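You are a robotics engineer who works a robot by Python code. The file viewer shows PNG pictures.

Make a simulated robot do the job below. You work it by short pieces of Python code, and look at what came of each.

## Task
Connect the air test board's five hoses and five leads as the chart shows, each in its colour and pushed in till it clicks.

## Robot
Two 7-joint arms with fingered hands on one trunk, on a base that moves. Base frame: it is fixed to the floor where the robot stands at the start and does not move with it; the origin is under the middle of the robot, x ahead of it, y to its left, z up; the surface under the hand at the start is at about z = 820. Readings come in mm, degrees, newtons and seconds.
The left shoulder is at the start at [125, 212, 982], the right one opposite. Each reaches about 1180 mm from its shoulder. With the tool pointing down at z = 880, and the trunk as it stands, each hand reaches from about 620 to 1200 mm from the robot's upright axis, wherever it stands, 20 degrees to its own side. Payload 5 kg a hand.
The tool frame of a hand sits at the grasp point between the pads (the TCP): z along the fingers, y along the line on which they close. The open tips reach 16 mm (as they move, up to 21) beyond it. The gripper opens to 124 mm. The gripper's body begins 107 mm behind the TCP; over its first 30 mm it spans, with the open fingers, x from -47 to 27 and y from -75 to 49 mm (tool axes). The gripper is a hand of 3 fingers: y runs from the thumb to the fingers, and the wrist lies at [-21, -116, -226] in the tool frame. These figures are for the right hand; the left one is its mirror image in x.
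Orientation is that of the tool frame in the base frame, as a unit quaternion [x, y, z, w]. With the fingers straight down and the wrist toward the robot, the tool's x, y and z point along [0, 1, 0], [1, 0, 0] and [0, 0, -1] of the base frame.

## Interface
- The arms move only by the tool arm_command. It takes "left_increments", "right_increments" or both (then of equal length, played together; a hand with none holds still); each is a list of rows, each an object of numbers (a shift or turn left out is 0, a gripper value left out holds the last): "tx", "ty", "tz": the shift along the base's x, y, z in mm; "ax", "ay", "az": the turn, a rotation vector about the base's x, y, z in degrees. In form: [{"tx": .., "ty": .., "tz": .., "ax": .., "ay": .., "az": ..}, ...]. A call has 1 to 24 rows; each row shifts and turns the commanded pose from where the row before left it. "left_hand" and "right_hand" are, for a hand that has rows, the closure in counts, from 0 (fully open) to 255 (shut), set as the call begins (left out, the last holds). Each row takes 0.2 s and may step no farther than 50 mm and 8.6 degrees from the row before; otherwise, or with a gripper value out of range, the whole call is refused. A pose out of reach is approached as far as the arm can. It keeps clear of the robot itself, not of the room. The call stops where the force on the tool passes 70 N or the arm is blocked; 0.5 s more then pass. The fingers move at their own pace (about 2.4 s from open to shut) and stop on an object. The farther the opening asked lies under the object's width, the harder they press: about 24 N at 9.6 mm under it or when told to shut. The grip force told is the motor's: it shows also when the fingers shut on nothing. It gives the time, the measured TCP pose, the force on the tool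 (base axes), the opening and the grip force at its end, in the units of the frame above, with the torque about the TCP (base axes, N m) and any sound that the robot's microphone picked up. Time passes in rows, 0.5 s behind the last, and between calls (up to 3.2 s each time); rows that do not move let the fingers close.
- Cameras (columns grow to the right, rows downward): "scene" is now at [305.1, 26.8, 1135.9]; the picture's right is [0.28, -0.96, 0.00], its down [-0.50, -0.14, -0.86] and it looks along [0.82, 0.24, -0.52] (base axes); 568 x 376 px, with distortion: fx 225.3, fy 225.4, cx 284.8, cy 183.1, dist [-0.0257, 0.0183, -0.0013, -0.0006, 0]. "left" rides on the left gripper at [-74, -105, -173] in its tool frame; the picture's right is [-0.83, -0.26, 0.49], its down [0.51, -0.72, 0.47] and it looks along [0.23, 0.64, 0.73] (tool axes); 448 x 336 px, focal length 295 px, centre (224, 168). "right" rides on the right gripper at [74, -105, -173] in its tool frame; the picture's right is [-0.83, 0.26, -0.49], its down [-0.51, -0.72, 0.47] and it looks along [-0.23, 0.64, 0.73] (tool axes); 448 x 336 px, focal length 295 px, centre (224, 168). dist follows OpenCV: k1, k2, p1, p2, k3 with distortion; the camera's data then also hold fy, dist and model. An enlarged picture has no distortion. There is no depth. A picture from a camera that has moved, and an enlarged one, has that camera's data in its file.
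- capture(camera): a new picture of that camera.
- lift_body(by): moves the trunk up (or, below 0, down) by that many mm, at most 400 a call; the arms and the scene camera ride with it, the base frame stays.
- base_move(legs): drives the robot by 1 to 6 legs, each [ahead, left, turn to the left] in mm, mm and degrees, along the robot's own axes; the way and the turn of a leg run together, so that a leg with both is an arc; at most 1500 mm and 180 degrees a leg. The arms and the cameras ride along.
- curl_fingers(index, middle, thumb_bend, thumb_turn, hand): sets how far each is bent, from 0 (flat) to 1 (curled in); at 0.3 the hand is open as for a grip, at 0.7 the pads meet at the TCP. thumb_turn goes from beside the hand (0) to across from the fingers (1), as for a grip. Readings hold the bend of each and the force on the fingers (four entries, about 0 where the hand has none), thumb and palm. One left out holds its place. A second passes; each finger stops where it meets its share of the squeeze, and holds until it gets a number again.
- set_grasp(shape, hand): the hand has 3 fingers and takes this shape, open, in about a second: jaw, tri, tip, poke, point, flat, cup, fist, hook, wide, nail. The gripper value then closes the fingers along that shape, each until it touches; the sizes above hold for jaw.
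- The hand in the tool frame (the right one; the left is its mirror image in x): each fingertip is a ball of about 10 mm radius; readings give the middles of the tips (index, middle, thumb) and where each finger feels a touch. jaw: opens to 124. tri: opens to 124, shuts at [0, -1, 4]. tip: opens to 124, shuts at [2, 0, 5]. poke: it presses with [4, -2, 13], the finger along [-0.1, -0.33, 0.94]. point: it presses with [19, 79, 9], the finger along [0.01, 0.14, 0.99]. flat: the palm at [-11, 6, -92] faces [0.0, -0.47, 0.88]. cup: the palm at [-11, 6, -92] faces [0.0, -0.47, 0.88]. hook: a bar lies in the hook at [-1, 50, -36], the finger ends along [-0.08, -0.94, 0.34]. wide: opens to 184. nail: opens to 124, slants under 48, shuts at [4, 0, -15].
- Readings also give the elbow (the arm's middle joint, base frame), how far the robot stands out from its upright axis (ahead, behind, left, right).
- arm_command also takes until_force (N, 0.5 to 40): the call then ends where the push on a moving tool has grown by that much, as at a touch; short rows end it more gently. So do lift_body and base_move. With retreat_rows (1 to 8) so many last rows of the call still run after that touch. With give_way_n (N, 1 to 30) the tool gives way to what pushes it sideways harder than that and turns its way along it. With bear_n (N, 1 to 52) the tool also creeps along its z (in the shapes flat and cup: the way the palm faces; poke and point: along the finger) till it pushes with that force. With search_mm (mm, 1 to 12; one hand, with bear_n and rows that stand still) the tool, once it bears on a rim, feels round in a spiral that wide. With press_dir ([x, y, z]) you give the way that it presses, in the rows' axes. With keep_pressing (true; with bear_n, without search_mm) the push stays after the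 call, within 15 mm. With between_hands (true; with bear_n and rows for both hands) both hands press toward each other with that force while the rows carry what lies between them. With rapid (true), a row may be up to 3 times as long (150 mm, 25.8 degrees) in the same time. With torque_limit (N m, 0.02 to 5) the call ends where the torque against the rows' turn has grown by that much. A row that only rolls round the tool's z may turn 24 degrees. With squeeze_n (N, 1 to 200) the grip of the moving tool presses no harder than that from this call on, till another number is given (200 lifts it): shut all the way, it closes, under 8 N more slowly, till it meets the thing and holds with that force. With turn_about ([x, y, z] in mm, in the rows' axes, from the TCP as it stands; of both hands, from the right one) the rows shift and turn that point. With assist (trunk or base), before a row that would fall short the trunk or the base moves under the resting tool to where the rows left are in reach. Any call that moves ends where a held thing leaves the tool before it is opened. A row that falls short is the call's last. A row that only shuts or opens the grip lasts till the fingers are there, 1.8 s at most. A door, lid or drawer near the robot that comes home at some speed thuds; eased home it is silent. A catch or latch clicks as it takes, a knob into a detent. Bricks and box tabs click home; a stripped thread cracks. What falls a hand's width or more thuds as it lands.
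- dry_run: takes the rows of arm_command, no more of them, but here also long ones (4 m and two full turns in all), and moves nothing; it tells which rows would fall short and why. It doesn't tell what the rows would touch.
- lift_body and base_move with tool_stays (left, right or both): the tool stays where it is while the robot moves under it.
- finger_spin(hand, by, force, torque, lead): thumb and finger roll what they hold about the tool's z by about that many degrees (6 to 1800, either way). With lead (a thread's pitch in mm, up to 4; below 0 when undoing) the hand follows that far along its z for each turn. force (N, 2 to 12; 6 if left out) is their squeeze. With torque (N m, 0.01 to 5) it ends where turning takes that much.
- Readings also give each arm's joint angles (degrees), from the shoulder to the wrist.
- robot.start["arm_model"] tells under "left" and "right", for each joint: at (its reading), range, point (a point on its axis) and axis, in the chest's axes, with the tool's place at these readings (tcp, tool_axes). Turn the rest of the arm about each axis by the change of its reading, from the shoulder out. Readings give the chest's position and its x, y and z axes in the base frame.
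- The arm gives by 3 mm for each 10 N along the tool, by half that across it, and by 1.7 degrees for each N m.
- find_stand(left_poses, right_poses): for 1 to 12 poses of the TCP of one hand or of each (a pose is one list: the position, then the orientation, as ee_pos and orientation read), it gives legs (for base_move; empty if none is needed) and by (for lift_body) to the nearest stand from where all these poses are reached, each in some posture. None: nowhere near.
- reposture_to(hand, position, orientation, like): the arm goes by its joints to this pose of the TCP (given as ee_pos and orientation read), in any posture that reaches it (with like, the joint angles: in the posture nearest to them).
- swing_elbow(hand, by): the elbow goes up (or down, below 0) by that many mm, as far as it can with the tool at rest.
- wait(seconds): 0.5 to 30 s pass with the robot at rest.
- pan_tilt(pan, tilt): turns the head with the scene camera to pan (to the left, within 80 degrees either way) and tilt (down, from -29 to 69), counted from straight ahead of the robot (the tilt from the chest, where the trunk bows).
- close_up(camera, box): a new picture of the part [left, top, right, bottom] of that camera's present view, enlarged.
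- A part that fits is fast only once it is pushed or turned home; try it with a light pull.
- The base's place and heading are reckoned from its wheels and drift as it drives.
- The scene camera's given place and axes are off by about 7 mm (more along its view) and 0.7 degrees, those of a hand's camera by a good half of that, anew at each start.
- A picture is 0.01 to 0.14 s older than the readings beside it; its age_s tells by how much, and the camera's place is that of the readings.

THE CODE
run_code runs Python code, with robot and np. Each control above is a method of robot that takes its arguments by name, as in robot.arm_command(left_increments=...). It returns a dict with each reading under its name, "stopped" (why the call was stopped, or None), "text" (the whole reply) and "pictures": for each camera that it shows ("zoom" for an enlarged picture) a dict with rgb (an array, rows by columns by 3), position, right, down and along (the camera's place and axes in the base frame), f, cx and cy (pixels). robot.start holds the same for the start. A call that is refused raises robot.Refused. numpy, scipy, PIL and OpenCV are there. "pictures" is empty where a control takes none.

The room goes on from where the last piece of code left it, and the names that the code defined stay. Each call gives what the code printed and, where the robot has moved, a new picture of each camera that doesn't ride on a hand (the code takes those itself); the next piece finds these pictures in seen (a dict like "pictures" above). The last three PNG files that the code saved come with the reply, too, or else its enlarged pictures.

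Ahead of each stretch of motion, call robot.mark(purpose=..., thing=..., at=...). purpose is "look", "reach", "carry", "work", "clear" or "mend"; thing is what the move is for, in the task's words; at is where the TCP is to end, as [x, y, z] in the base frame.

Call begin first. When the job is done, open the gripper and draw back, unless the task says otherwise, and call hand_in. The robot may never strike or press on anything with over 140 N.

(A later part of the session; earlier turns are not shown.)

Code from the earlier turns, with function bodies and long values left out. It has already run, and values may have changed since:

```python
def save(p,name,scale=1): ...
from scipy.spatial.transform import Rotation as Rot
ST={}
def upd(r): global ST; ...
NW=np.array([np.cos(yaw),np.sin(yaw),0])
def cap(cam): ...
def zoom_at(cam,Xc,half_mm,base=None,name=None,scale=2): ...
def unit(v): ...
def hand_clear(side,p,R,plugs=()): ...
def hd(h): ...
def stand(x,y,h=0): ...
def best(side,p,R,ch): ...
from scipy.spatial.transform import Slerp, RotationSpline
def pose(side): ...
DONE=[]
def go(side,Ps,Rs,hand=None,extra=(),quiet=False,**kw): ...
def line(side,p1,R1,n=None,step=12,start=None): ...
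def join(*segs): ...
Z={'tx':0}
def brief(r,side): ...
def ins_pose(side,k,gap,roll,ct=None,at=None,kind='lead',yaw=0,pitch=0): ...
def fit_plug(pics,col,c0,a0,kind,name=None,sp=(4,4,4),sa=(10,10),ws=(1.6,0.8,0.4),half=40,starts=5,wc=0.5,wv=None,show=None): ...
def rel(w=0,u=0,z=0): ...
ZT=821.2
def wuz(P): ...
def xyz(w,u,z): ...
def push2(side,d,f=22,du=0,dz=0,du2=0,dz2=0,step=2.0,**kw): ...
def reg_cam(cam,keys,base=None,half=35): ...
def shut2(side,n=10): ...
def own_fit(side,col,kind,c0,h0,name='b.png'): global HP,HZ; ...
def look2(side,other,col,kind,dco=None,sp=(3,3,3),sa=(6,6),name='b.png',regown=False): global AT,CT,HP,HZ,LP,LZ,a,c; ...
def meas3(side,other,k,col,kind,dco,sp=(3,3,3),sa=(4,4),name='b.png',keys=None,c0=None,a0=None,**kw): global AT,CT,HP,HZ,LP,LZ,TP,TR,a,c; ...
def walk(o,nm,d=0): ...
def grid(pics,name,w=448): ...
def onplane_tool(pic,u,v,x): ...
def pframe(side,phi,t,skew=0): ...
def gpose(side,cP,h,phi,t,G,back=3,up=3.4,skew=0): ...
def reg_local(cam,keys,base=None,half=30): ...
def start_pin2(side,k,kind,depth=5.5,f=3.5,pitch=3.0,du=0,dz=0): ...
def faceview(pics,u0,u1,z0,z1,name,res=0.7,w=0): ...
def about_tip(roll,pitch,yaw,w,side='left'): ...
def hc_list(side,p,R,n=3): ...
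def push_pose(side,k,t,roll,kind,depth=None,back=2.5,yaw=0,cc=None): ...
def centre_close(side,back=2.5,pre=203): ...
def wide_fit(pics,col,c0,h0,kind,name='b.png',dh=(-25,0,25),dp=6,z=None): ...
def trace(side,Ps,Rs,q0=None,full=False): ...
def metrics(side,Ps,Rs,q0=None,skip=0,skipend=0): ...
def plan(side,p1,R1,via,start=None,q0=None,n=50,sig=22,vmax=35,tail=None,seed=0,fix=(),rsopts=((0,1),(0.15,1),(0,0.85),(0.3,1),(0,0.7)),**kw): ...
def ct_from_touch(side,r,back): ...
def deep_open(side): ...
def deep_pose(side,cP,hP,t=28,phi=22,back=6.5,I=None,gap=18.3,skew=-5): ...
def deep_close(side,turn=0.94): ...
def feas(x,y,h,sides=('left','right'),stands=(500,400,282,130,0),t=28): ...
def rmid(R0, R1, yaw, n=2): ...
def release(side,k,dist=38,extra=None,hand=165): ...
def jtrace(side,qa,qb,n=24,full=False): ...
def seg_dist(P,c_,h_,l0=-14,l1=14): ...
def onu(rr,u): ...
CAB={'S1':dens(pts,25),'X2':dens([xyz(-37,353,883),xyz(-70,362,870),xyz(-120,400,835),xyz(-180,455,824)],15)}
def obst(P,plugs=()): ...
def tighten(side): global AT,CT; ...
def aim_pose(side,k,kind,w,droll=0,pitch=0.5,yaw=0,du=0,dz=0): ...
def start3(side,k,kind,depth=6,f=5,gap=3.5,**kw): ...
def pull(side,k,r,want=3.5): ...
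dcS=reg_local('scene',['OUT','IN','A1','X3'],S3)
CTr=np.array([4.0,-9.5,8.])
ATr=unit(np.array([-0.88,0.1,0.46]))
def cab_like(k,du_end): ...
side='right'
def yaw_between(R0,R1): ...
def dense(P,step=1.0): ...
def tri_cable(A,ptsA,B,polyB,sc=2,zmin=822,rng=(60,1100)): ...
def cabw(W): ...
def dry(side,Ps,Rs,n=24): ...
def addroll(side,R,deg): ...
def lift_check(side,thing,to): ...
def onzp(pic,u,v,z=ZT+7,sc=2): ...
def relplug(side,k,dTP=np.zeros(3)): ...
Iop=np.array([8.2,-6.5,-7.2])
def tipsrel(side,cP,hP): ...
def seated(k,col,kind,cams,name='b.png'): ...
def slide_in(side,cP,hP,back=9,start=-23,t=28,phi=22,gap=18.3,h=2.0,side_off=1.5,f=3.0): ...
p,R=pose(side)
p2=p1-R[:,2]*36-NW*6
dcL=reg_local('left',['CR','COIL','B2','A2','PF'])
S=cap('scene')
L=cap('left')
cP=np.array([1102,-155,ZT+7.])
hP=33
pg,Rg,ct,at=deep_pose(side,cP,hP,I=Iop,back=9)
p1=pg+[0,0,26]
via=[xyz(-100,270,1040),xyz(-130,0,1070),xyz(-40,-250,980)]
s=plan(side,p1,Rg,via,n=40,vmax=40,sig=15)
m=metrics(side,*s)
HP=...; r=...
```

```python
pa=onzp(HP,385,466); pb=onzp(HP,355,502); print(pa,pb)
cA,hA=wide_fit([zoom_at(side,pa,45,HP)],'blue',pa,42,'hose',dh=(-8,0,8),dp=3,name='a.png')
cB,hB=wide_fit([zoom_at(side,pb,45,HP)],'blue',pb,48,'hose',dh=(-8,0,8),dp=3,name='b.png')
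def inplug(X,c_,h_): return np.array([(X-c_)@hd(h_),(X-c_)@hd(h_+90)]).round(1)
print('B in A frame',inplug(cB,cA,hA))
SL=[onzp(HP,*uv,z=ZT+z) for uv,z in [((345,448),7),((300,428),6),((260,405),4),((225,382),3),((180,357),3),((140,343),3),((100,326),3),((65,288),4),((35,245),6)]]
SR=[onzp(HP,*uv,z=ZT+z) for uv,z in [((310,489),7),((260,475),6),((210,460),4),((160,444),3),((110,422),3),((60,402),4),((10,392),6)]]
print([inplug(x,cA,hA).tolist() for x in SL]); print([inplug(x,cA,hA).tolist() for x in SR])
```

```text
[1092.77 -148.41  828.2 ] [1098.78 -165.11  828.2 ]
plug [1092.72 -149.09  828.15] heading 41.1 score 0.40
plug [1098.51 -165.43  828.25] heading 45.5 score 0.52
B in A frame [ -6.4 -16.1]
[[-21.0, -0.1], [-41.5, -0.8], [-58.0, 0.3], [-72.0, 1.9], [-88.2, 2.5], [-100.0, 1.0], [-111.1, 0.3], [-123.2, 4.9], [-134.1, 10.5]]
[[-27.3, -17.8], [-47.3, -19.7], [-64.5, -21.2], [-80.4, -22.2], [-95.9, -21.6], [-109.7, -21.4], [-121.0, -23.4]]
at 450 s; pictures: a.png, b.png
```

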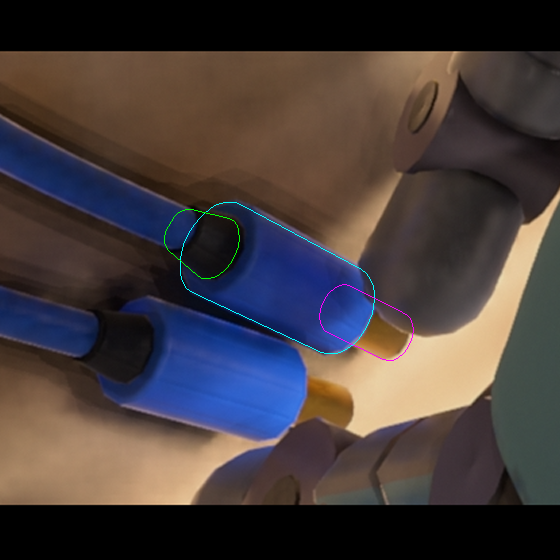

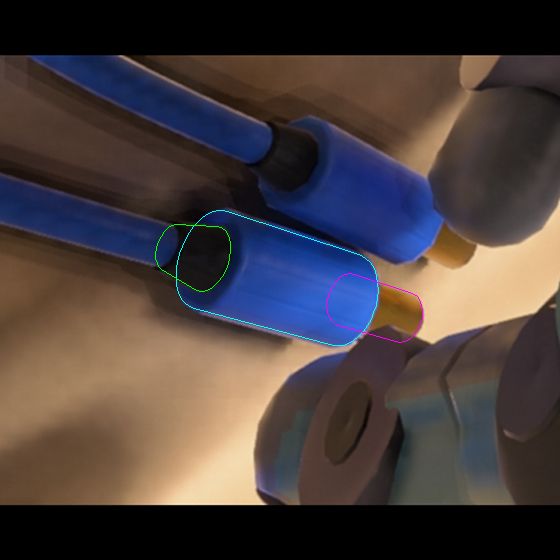

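```python
_,Rg,_,_=deep_pose(side,cA,hA+2,back=9,phi=19.5); Tt=np.array(ST['right_fingertips'][2]); It=np.array(ST['right_fingertips'][0])
def at_thumb(s_,l_,h_): X=cA+hd(hA)*s_+hd(hA+90)*l_; X[2]=ZT+h_; return X-Rg@Tt
print('index height when thumb 11:',(at_thumb(0,0,11)+Rg@It)[2]-ZT)
W=[at_thumb(-56,-10.3,27),at_thumb(-58,-10.3,17),at_thumb(-58,-10.3,13.5),at_thumb(-57,-10,11.3),at_thumb(-52,-6.5,11.2),at_thumb(-47,-1.5,11.2),at_thumb(-43,4,11.3),at_thumb(-39,10,11.5),at_thumb(-36,15,11.5)]
print(hand_clear(side,W[-1],Rg,DONE))
s=join(line(side,W[0],Rg,4),(np.array(W),np.array([Rg]*len(W))))
robot.mark(purpose='reach',thing='blue hose (far), first plug: part it from its twin',at=list(W[-1].round()))
r=go(side,*s,until_force=3.5)
HP=cap(side); save(HP,'a.png',2); print(tipsrel(side,cA,hA))
```

```text
index height when thumb 11: 10.703567446745296
{'table': (9, 12), 'board': (99, 17), 'chart': (379, 7), 'plugs': (170, 7), 'cable': (179, 7)}
t 453.7 stop: stopped in row 8 (right hand): the force on the tool changed by as much as was asked; the commanded pose now lies on the row's line, as far along as the tool go []
 p [1034.5, -152.4, 829.1] F [-1.4, 0.5, 2.0] M [-0.09, -0.04, -0.03] open 26.0 grip 0.0
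 q [82.7, 56.6, -95.2, 69.6, 123.1, -57.3, -146.3] el [596.7, -314.0, 1246.4] tips [[8.5, -5.6, -6.1], [-11.2, -4.3, -57.0], [13.0, -45.1, 4.4]] ff [0.0, 0.0, 0.0, 0.0, 0.1, 0.0] touch None
[array([-56.6,  31.2,  10.6]), array([-57.2,  -9.9,  11.5])]
at 454 s; pictures: scene, a.png
```

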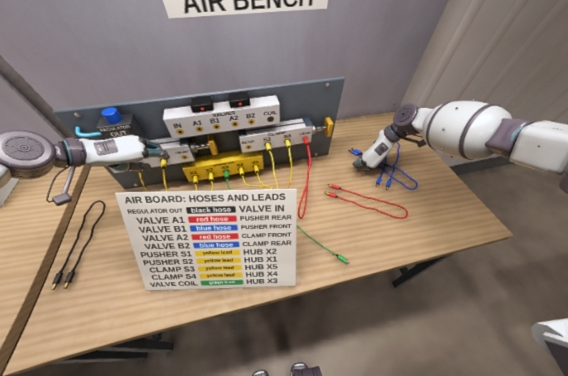

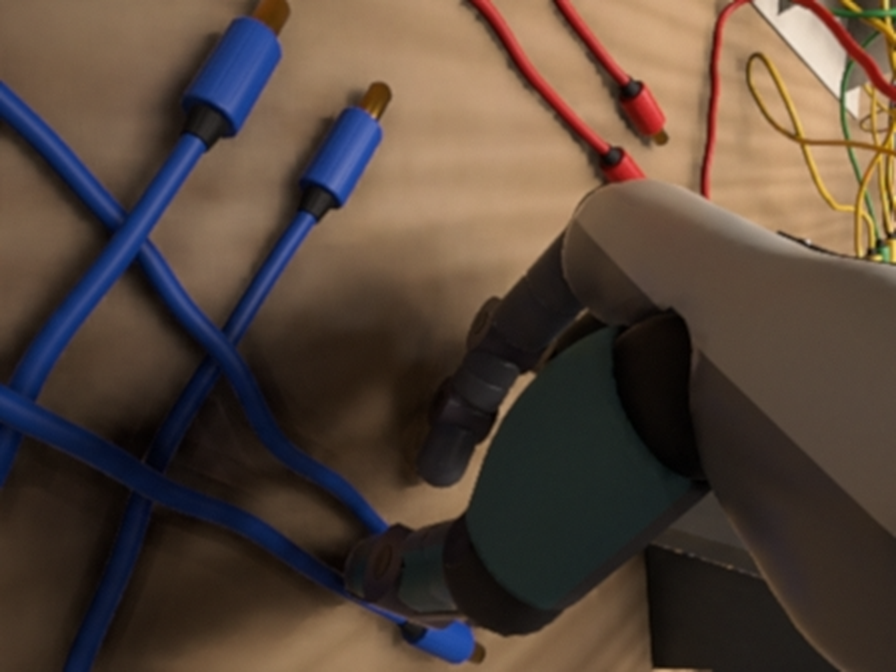

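```python
p,R=pose(side)
W=[p,at_thumb(-52,-6.5,11.9),at_thumb(-47,-1.5,11.9),at_thumb(-43,4,11.9),at_thumb(-39,10,12),at_thumb(-36,15,12)]
r=go(side,np.array(W),np.array([R]*len(W)),until_force=6)
HP=cap(side); save(HP,'a.png',2); print(tipsrel(side,cA,hA))
S=cap('scene'); zoom_at('scene',cA,80,S,'b.png')
```

```text
t 455.6 stop:  []
 p [1035.4, -119.0, 829.0] F [-1.3, -1.6, 2.6] M [-0.14, -0.07, -0.05] open 28.0 grip 0.1
 q [82.5, 55.7, -94.9, 72.5, 120.7, -55.4, -142.2] el [601.3, -307.3, 1246.9] tips [[8.5, -5.6, -6.1], [-11.2, -4.3, -57.0], [13.4, -47.6, 4.0]] ff [0.0, 0.1, 0.1, 0.1, 0.0, 0.0] touch None
[array([-34. ,  55.8,  10.5]), array([-35.2,  12.4,  12.6])]
at 456 s; pictures: scene, a.png, b.png
```

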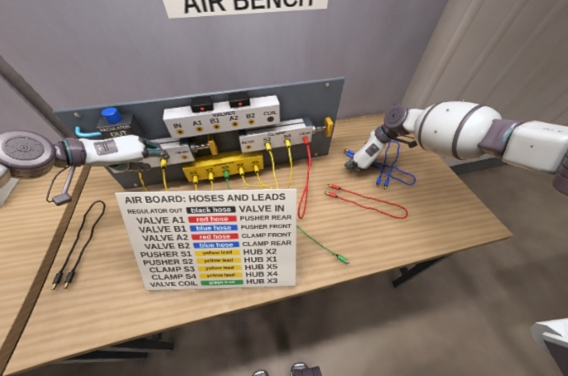

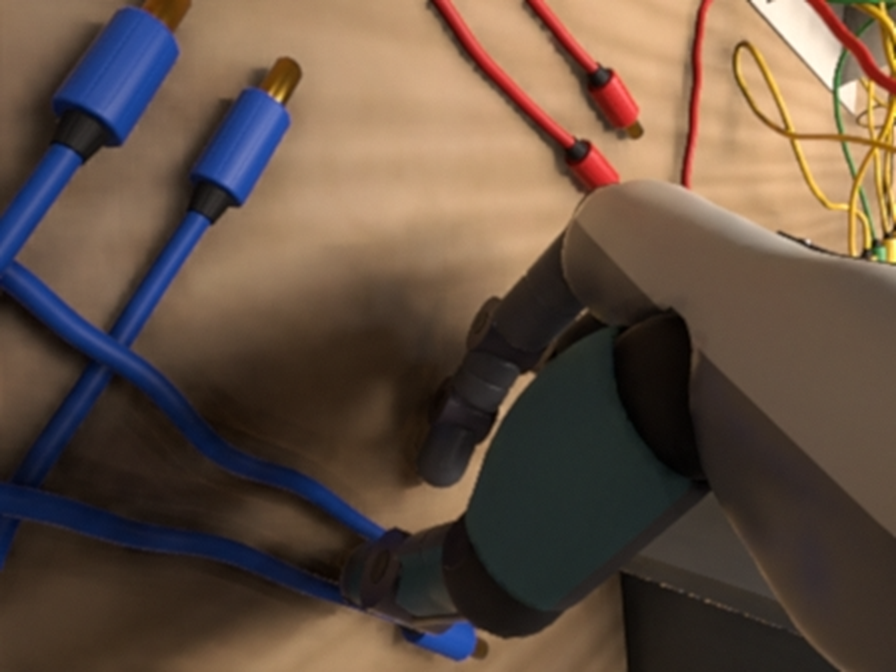

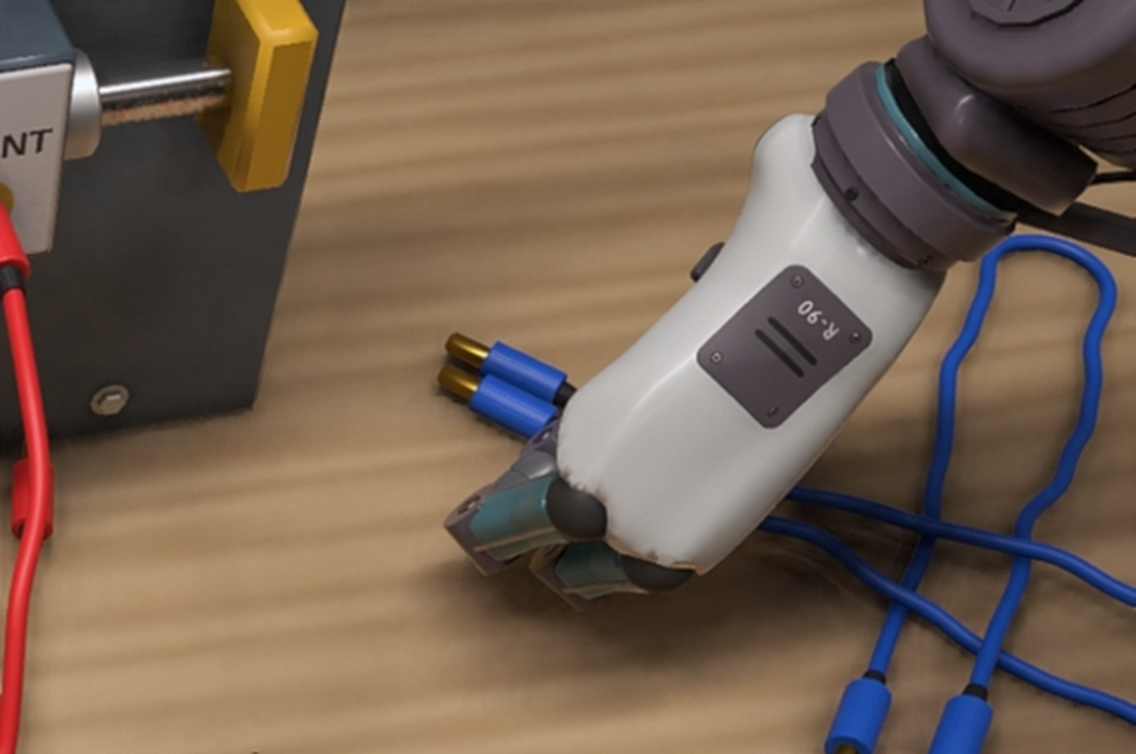

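```python
S['dc']=dcS
pa=onzp(zoom_at('scene',cA,80,S),515,408,sc=2) if False else None
ZS=zoom_at('scene',cA,80,S); ZS['dc']=dcS
pa=onzp(ZS,513,407); pb=onzp(ZS,524,372); print(pa,pb)
Z1=zoom_at('scene',pa,40,S); Z1['dc']=dcS
cA2,hA2=wide_fit([Z1],'blue',pa,40,'hose',dh=(-8,0,8),dp=3,name='a.png')
cB2,hB2=wide_fit([zoom_at(side,pb,45,HP),Z1],'blue',pb,42,'hose',dh=(-8,0,8),dp=3,name='b.png')
print('B in A frame',inplug(cB2,cA2,hA2))
SL=[onzp(HP,*uv,z=ZT+z) for uv,z in [((378,535),3),((340,512),3),((300,485),3),((260,470),3),((220,450),3),((185,415),4),((150,380),6),((105,350),9)]]
SR=[onzp(HP,*uv,z=ZT+z) for uv,z in [((335,590),3),((290,572),3),((240,552),3),((190,541),3),((130,531),4),((70,512),7),((15,497),9)]]
SB=[onzp(HP,*uv,z=ZT+3) for uv in [(150,295),(105,365),(60,432),(20,490)]]
for P_ in (SL,SR,SB): print([inplug(x,cA2,hA2).tolist() for x in P_])
print(tipsrel(side,cA2,hA2))
```

```text
[1082.01 -124.99  828.2 ] [1098.87 -134.9   828.2 ]
plug [1081.8  -124.77  828.25] heading 44.3 score 0.36
plug [1098.18 -133.26  828.38] heading 47.1 score 0.37
B in A frame [  5.8 -17.5]
[[-42.3, -0.2], [-62.2, -0.6], [-81.2, -0.4], [-96.0, -2.9], [-110.0, -4.0], [-124.4, -1.4], [-137.7, 0.8], [-150.9, 0.6]]
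[[-47.7, -21.5], [-67.6, -22.8], [-86.9, -24.0], [-102.2, -27.0], [-118.2, -30.7], [-134.0, -31.9], [-145.9, -33.4]]
[[-149.5, 17.6], [-147.1, -1.6], [-145.4, -18.7], [-144.1, -32.5]]
[array([-40. ,  32.6,  10.5]), array([-43.6, -10.7,  12.6])]
at 456 s; pictures: a.png, b.png
```

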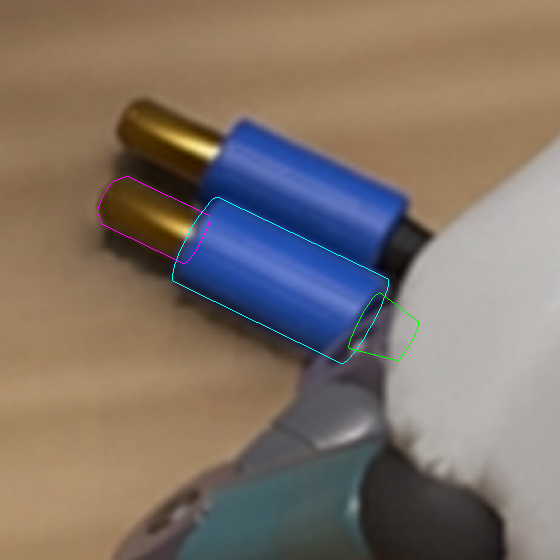

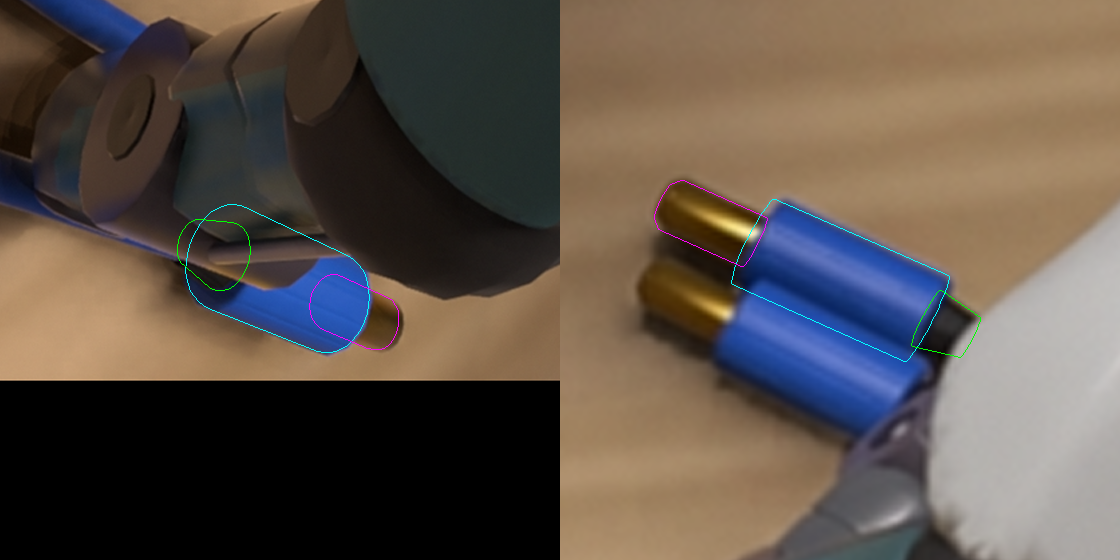

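```python
cA,hA=cA2,hA2
_,Rg,_,_=deep_pose(side,cA,hA+1,back=9,phi=19.5); Tt=np.array([13.6,-45.6,4.3])
p,R=pose(side)
robot.mark(purpose='mend',thing='blue hose (far), first plug: part it from its twin',at=list(at_thumb(-44,15,11.3).round()))
W=[p,p+[0,0,7],at_thumb(-62,-12,27),at_thumb(-90,-14,29),at_thumb(-114,-16,26),at_thumb(-124,-16.3,19)]
Rs=Slerp([0,1],Rot.from_matrix([R,Rg]))(np.linspace(0,1,len(W))).as_matrix()
r=go(side,np.array(W),Rs)
HP=cap(side); save(HP,'a.png',2); print(tipsrel(side,cA,hA))
```

```text
t 457.0 stop:  []
 p [981.8, -181.5, 837.0] F [-0.1, -0.5, -0.3] M [-0.02, 0.0, -0.03] open 25.8 grip 0.0
 q [81.0, 63.5, -93.8, 76.5, 122.2, -58.2, -148.1] el [548.4, -343.1, 1260.2] tips [[8.5, -5.6, -6.1], [-11.2, -4.3, -57.0], [13.1, -45.0, 4.1]] ff [0.1, 0.0, 0.0, 0.0, 0.0, 0.0] touch None
[array([-121.9,   24.8,   18.5]), array([-123.5,  -16.1,   19.3])]
at 457 s; pictures: scene, a.png
```

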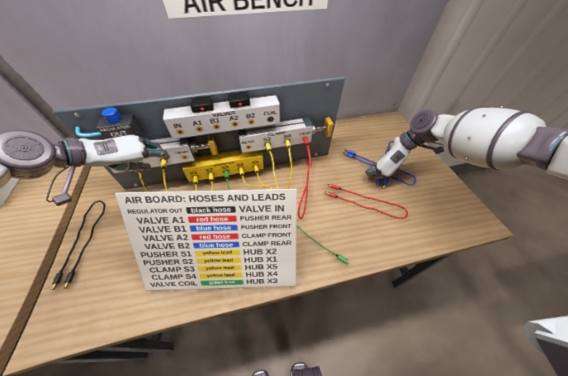

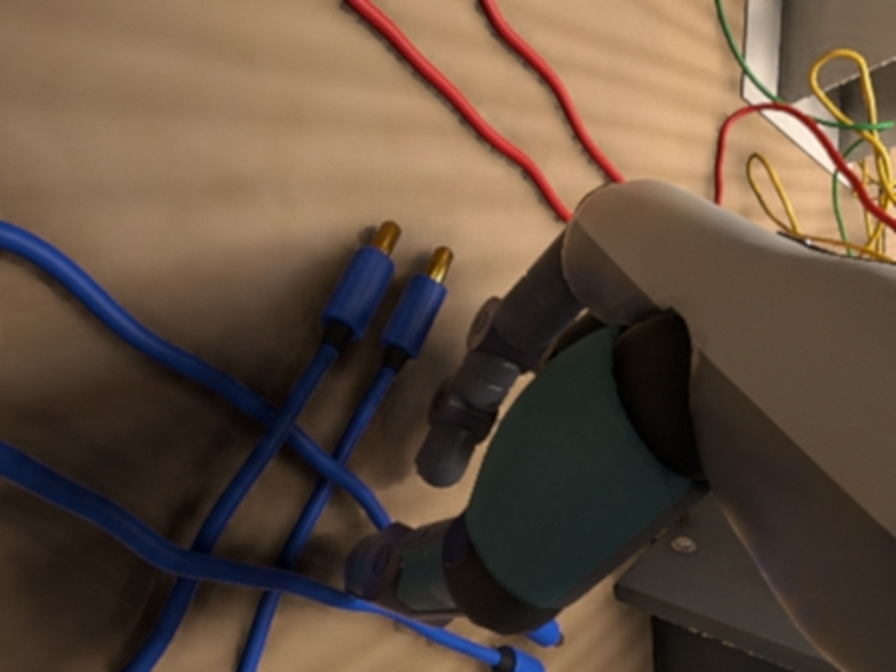

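```python
S=cap('scene'); ZS=zoom_at('scene',cA,80,S,'a.png'); zoom_at('right',cA,60,HP,'b.png')
```

```text
at 457 s; pictures: a.png, b.png
```

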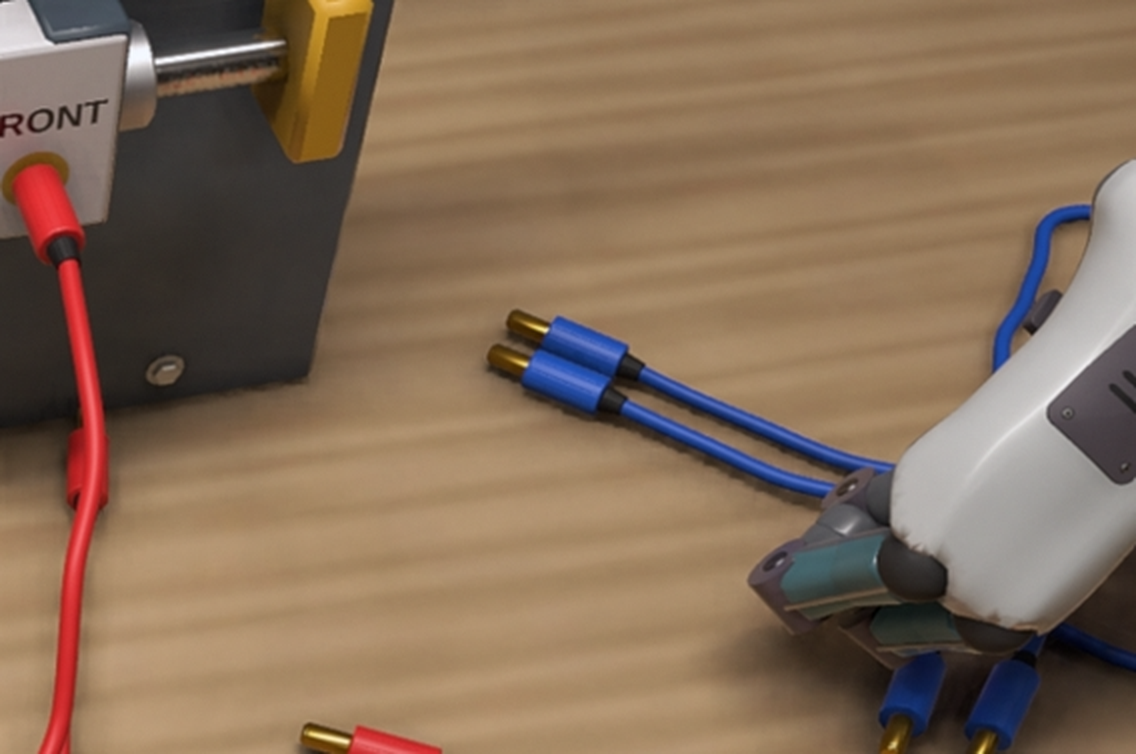

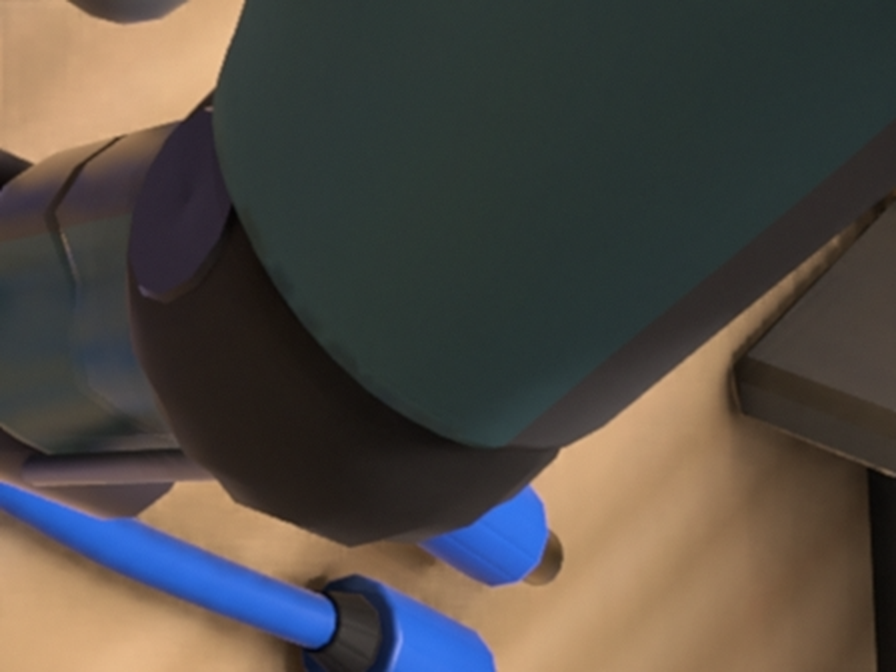

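```python
p,R=pose(side)
W=[p,at_thumb(-124,-16.2,14),at_thumb(-123,-15.8,11.4),at_thumb(-116,-12,11.2),at_thumb(-108,-7,11.2),at_thumb(-97,-1.5,11.2),at_thumb(-84,4,11.2),at_thumb(-70,9.5,11.2),at_thumb(-57,13.5,11.3),at_thumb(-46,16,11.4)]
r=go(side,np.array(W),np.array([R]*len(W)),until_force=6)
HP=cap(side); save(HP,'a.png',2); print(tipsrel(side,cA,hA))
S=cap('scene'); ZS=zoom_at('scene',cA,80,S,'b.png'); ZS['dc']=dcS
```

```text
t 461.2 stop:  []
 p [1012.2, -104.0, 828.9] F [-0.2, -0.5, -0.6] M [-0.01, 0.05, 0.01] open 25.8 grip 0.0
 q [82.7, 57.2, -95.8, 76.7, 120.2, -54.9, -142.1] el [591.0, -315.1, 1252.7] tips [[8.5, -5.6, -6.1], [-11.2, -4.3, -57.0], [13.1, -45.0, 4.1]] ff [0.0, 0.0, 0.1, 0.0, 0.1, 0.0] touch None
[array([-46. ,  59. ,  10.4]), array([-47.3,  18.1,  11.3])]
at 461 s; pictures: scene, a.png, b.png
```

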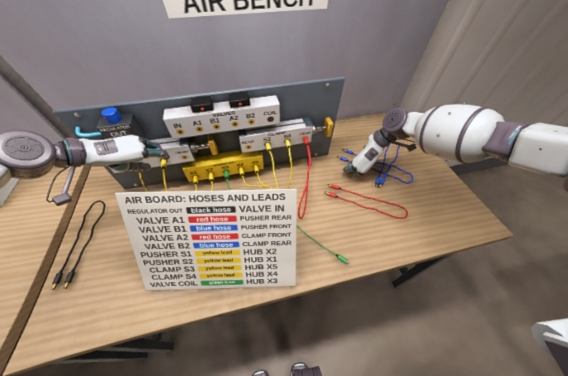

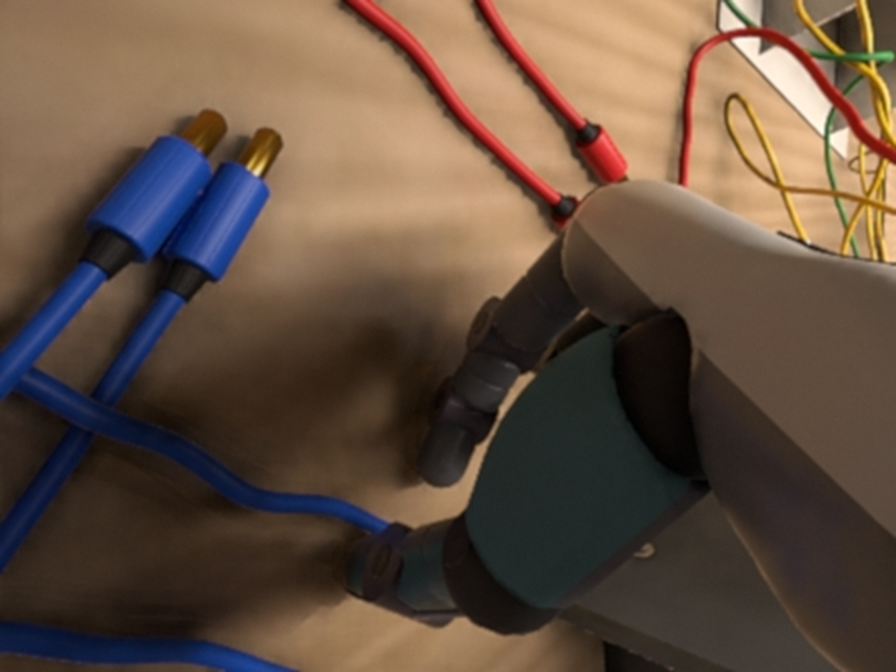

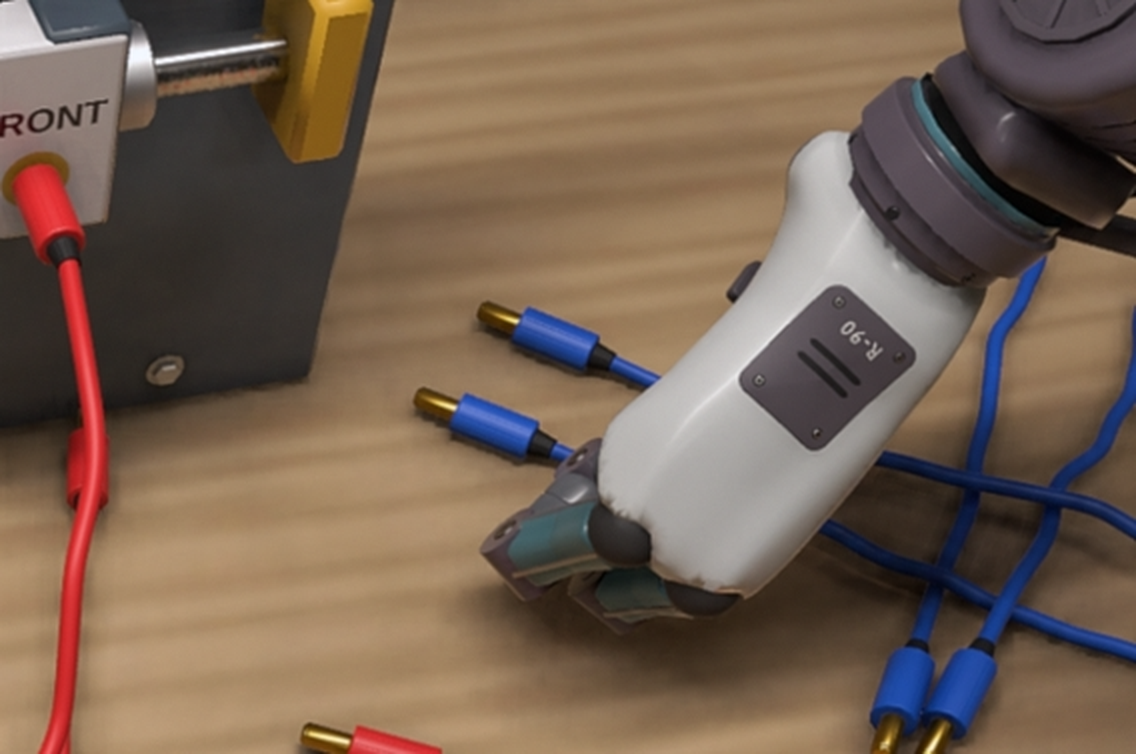

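```python
pa=onzp(ZS,495,425); Z1=zoom_at('scene',pa,40,S); Z1['dc']=dcS
cP,hP=wide_fit([Z1],'blue',pa,44,'hose',dh=(-8,0,8),dp=3,name='d.png'); print(tipsrel(side,cP,hP), inplug(onzp(ZS,556,338),cP,hP))
pg,Rg,ct,at=deep_pose(side,cP,hP,back=9); print(hand_clear(side,pg,Rg,DONE))
pm=pg-hd(hP)*15+[0,0,2.2]+hd(hP+90)*1.0
robot.mark(purpose='reach',thing='blue hose (far), first plug',at=list(pg.round()))
r=go(side,*line(side,pm,Rg,4),until_force=5)
HP=cap(side); HZ=zoom_at(side,cP,45,HP); Z1=zoom_at('scene',cP,40); Z1['dc']=dcS
cP2,hP2=wide_fit([HZ,Z1],'blue',cP,hP,'hose',dh=(0,),dp=3); print(cP2-cP,hP2-hP); print(tipsrel(side,cP2,hP2))
```

```text
plug [1062.77  -90.79  828.2 ] heading 51.7 score 0.57
[array([-52.9,  28.5,  10.4]), array([-59.4, -12. ,  11.3])] [ -4.2 -53.8]
{'table': (6, 12), 'board': (69, 17), 'chart': (361, 7), 'plugs': (140, 7), 'cable': (149, 7)}
t 462.9 stop:  []
 p [1036.9, -86.8, 830.0] F [-0.7, 0.3, 0.4] M [-0.02, 0.0, 0.01] open 25.8 grip 0.0
 q [82.8, 53.9, -94.8, 73.6, 118.8, -56.7, -145.7] el [613.2, -299.3, 1241.7] tips [[8.5, -5.6, -6.1], [-11.2, -4.3, -57.0], [13.1, -45.0, 4.1]] ff [0.0, 0.0, 0.0, 0.0, 0.0, 0.0] touch None
plug [1063.47  -92.04  828.23] heading 56.9 score 0.22
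[ 0.7  -1.25  0.  ] 5.2021448465412305
[array([-21.3,  22.3,  11.6]), array([-28.3, -18. ,  14. ])]
at 463 s; pictures: scene, d.png, b.png
```

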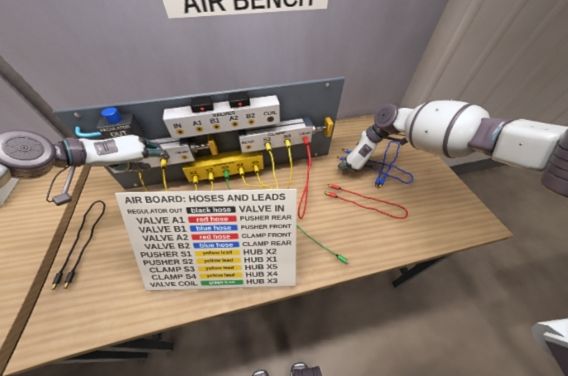

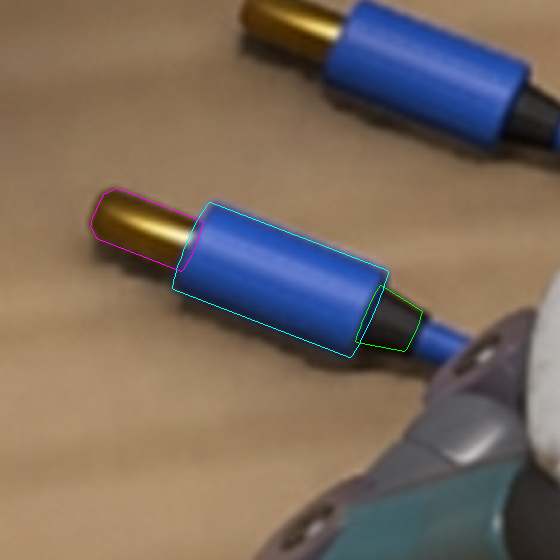

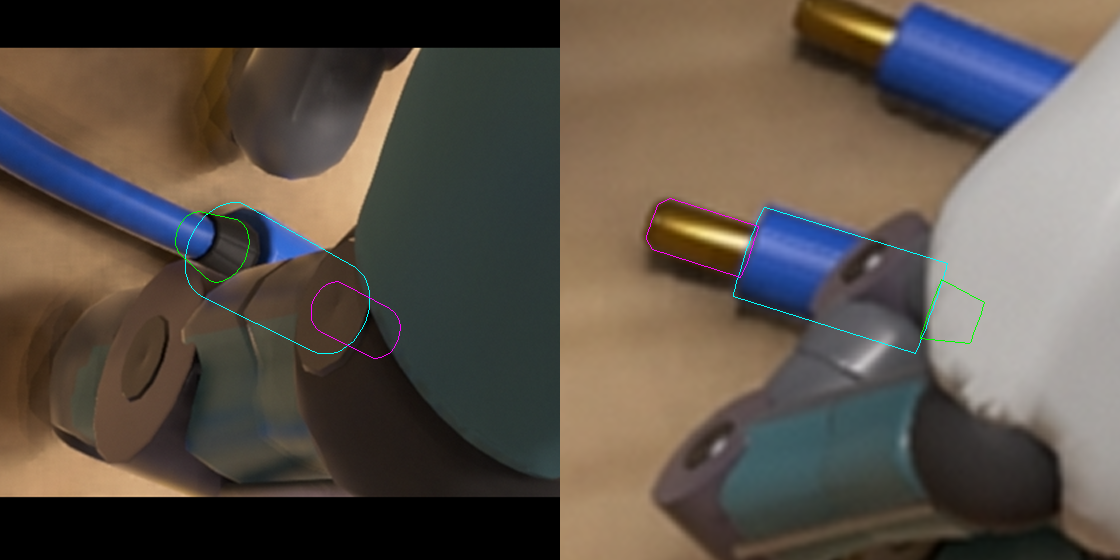

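```python
cP=cP2; hP=54.5
pg,Rg,ct,at=deep_pose(side,cP,hP,back=8,gap=18.3); f_=hd(hP)
a1=pg-f_*7+[0,0,1.8]+hd(hP+90)*1.0
s=join(line(side,a1,Rg,2),line(side,pg+[0,0,1.0],Rg,2,start=(a1,Rg)),line(side,pg-[0,0,4],Rg,4,start=(pg+[0,0,1.0],Rg)))
r=go(side,*s,until_force=3)
HP=cap(side); HZ=zoom_at(side,cP,45,HP); cP3,hP3=wide_fit([HZ],'blue',cP,hP,'hose',dh=(-5,0,5),dp=2); print(tipsrel(side,cP3,hP3))
```

```text
t 465.0 stop:  []
 p [1048.2, -76.3, 825.8] F [-0.4, -0.1, 1.6] M [-0.03, -0.02, 0.02] open 25.0 grip 1.2
 q [83.1, 51.3, -95.6, 70.4, 119.5, -58.8, -149.2] el [626.2, -282.9, 1240.5] tips [[8.9, -6.9, -7.8], [-11.2, -4.3, -57.0], [13.1, -45.0, 4.1]] ff [2.0, 0.0, 0.1, 0.1, 0.1, 0.0] touch [[14.1, -1.9, 0.2], None, None]
plug [1065.45  -90.26  828.23] heading 55.5 score 0.29
[array([-10.4,  17.7,   9.1]), array([-12.6, -22.4,  10.1])]
at 465 s; pictures: scene, b.png
```

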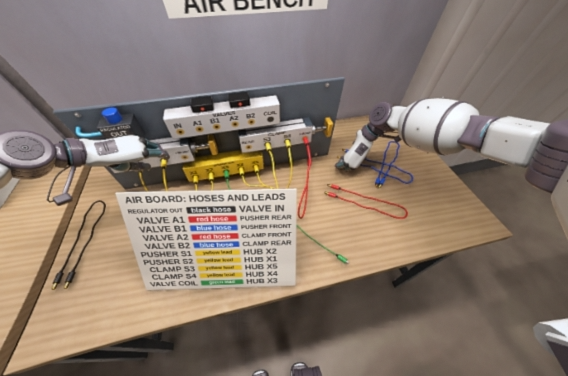

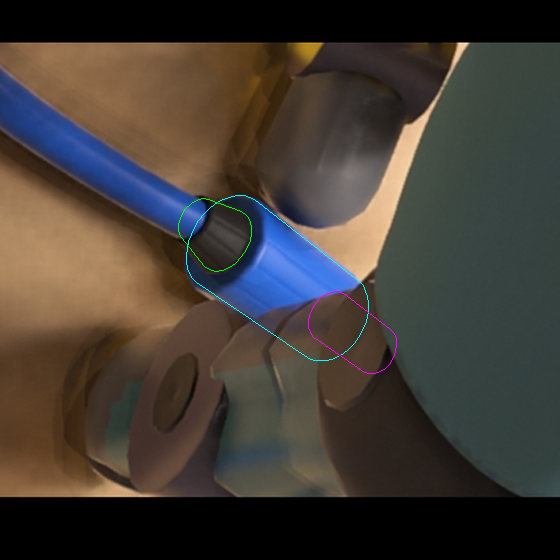

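```python
k='CR'; d=hd(hP)*2.2
r=upd(robot.arm_command(right_increments=[dict(tx=d[0],ty=d[1],tz=0.3)]))
r=deep_close(side)
if r[side+'_grip_force']>8:
    r=lift_check(side,'blue hose to CLAMP REAR',ins_pose(side,k,9,16,CTr,ATr,'hose')[0])
    AT=at; CT,AT=ct_from_touch(side,r,8.5); r=tighten(side); CT,AT=ct_from_touch(side,r,8.5); print(CT,AT)
    p,R=pose(side); c0=p+R@CT
    HZ=zoom_at(side,c0,40); A=zoom_at('scene',c0,40); A['dc']=dcS
    cc,aa=fit_plug([HZ,A],'blue',c0,R@unit(np.array([-0.89,0.06,0.45])),'hose','b.png',sp=(3,2,2),sa=(8,8)); print(R.T@(cc-p),R.T@aa)
```

```text
t 466.9 stop:  []
 p [1049.1, -75.2, 828.7] F [1.9, -2.9, 7.4] M [-0.2, -0.09, 0.03] open 14.7 grip 16.3
 q [83.3, 51.3, -95.5, 70.4, 119.2, -58.6, -149.0] el [626.6, -281.9, 1240.4] tips [[8.1, -3.6, -7.6], [-11.2, -4.3, -57.0], [8.0, -29.9, 5.8]] ff [13.9, 0.0, 0.1, 0.1, 18.8, 0.1] touch [[7.1, -9.5, 2.3], None, [9.0, -23.8, 5.2]]
[0.76, 0.93, 0.7, 0.98] [11.14  9.14]
t 468.2 stop:  []
 p [1050.2, -75.2, 857.2] F [1.0, -0.2, 0.4] M [0.03, 0.05, 0.03] open 13.3 grip 16.7
 q [85.9, 52.7, -96.0, 73.1, 119.2, -60.0, -146.9] el [622.2, -289.0, 1256.6] tips [[9.0, -2.3, -6.6], [-11.2, -4.3, -57.0], [10.0, -27.2, 5.9]] ff [17.1, 0.0, 0.0, 0.0, 16.6, 0.0] touch [[9.6, -6.3, 0.2], None, [9.7, -20.2, 3.9]]
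t 469.0 stop:  []
 p [1050.4, -75.4, 857.4] F [0.8, 0.1, -0.4] M [0.03, -0.01, 0.01] open 12.9 grip 21.2
 q [86.0, 52.7, -96.0, 73.0, 119.3, -60.1, -146.9] el [624.5, -289.7, 1258.6] tips [[8.2, 1.0, -4.7], [-11.2, -4.3, -57.0], [7.2, -24.4, 6.0]] ff [20.8, 0.0, 0.0, 0.0, 21.3, 0.1] touch [[10.1, -4.4, -0.5], None, [8.8, -17.7, 4.8]]
[ 1.92 -9.27  5.67] [-0.89  0.21  0.41]
fit shift [-2.9   0.11 -0.36  4.09  0.91] score 0.19 2nd [ 0.02  0.07 -0.02  0.08  0.44]
[ 4.65 -9.22  4.62] [-0.9   0.12  0.41]
at 469 s; pictures: scene, b.png
```

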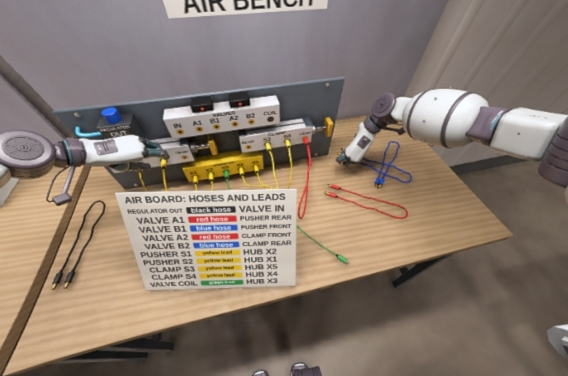

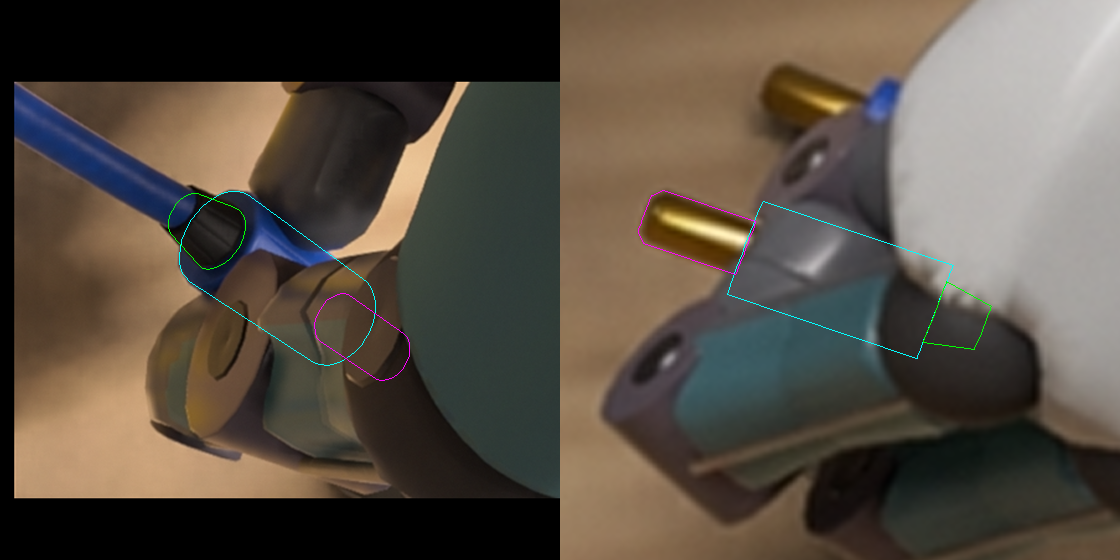

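```python
CT=np.array([4.0,-9.3,5.2]); AT=unit(np.array([-0.9,0.12,0.42]))
p1,R1=ins_pose(side,k,12,15,kind='hose'); print(hand_clear(side,*ins_pose(side,k,-17,15,kind='hose'),DONE))
via=[xyz(-70,-150,930),xyz(-125,-30,1020),xyz(-95,180,1040)]
s=plan(side,p1,R1,via,n=40,vmax=28,sig=10,rsopts=((0,1),(0.15,1),(0.3,1))); m=metrics(side,*s); print(m)
Wp=np.array([wuz(x) for x in s[0]]); print(Wp.round().T)
i_=int(np.argmax(Wp[:,1]>30))
if m['defc']>-8 and m['m']>8:
    r=go(side,s[0][:i_+1],s[1][:i_+1])
    S=cap('scene'); zoom_at('scene',xyz(-120,-130,850),280,S,'a.png'); save(cap('right'),'b.png',2)
```

```text
{'table': (175, 11), 'board': (0, 13), 'chart': (97, 14), 'plugs': (18, 11), 'cable': (37, 11)}
rs (0.15, 1) via [array([ -77., -148.,  927.]), array([-100.,  -45., 1012.]), array([ -93.,  196., 1048.])]
n 20 {'table': (35, 12, 'r0'), 'board': (24, 13, 'r20'), 'plugs': (20, 11, 'r20'), 'cable': (40, 11, 'r20'), 'margin': (25, 7, 'r0'), 'self': (41, 0, 'r9')} dq 8 q [  99.   43. -109.  105.   95.  -11.  -41.]
{'defc': 0.0, 'cl': 20.142788430604284, 'clend': 20.142788430604284, 'm': 25.099999999999994, 'mend': 38.17428333077498, 'dq': 8.50779983759903, 'q': array([  99.14,   43.14, -108.83,  104.77,   95.49,  -11.32,  -40.9 ]), 'err': np.float64(1.6462505852838425), 'n': 20}
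[[  -4.  -11.  -28.  -44.  -59.  -71.  -79.  -85.  -89.  -91.  -93.  -94.
   -94.  -93.  -91.  -88.  -83.  -74.  -61.  -46.  -38.]
 [-166. -164. -158. -149. -137. -121. -102.  -80.  -57.  -32.   -7.   18.
    44.   70.   97.  123.  150.  175.  195.  207.  210.]
 [ 857.  865.  882.  900.  919.  937.  954.  968.  981.  992. 1001. 1009.
  1016. 1022. 1026. 1028. 1028. 1023. 1013.  999.  991.]]
t 471.9 stop:  []
 p [941.1, 127.7, 1017.0] F [-0.1, 0.0, -1.1] M [0.02, -0.08, 0.05] open 12.8 grip 20.5
 q [94.9, 59.7, -96.1, 108.2, 116.0, -40.7, -91.6] el [590.1, -327.9, 1311.2] tips [[8.2, 1.0, -4.7], [-11.2, -4.3, -57.0], [9.1, -23.6, 5.8]] ff [20.3, 0.0, 0.0, 0.1, 20.5, 0.1] touch [[9.5, -2.2, 1.9], None, [9.0, -17.2, 5.3]]
at 472 s; pictures: scene, a.png, b.png
```

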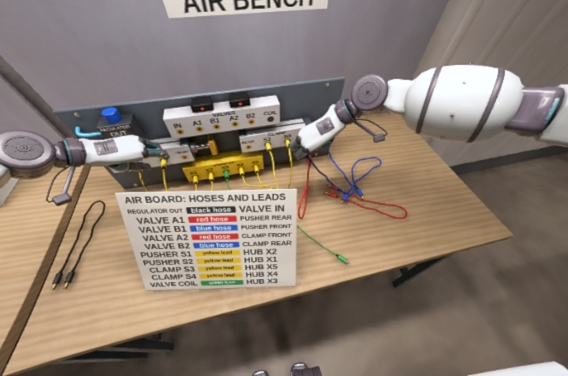

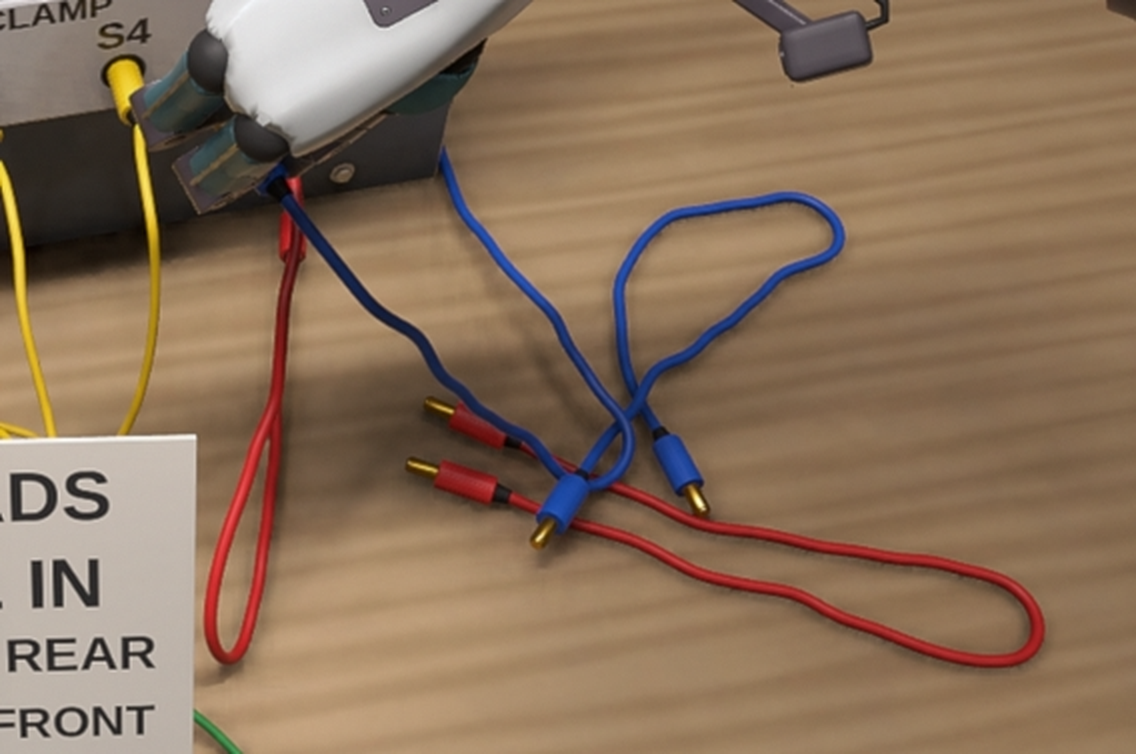

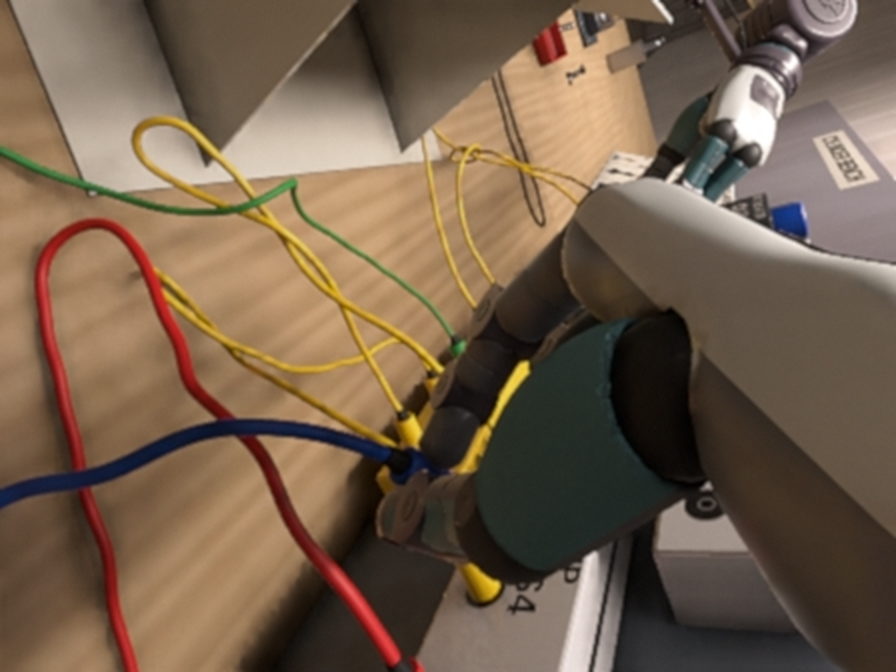

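```python
p,R=pose(side); s2=(np.vstack([p[None],s[0][i_+1:]]),np.concatenate([R[None],s[1][i_+1:]]))
r=go(side,*s2,until_force=3.5)
S=cap('scene'); zoom_at('scene',xyz(-120,-100,850),280,S,'a.png'); save(cap('left'),'b.png',2)
```

```text
t 483.1 stop: stopped in row 7 (right hand): the held thing left the tool; the commanded pose is now the measured one ['heard: thud']
 p [964.9, 283.9, 1007.9] F [0.2, -0.5, -0.4] M [0.03, -0.01, -0.01] open 1.3 grip 0.0
 q [98.8, 45.6, -106.3, 107.5, 98.3, -15.7, -47.3] el [678.5, -250.6, 1318.3] tips [[7.9, -1.6, -6.2], [-11.2, -4.3, -57.0], [10.6, -15.1, 1.9]] ff [0.0, 0.1, 0.0, 0.0, 0.1, 0.0] touch None
at 483 s; pictures: scene, a.png, b.png
```

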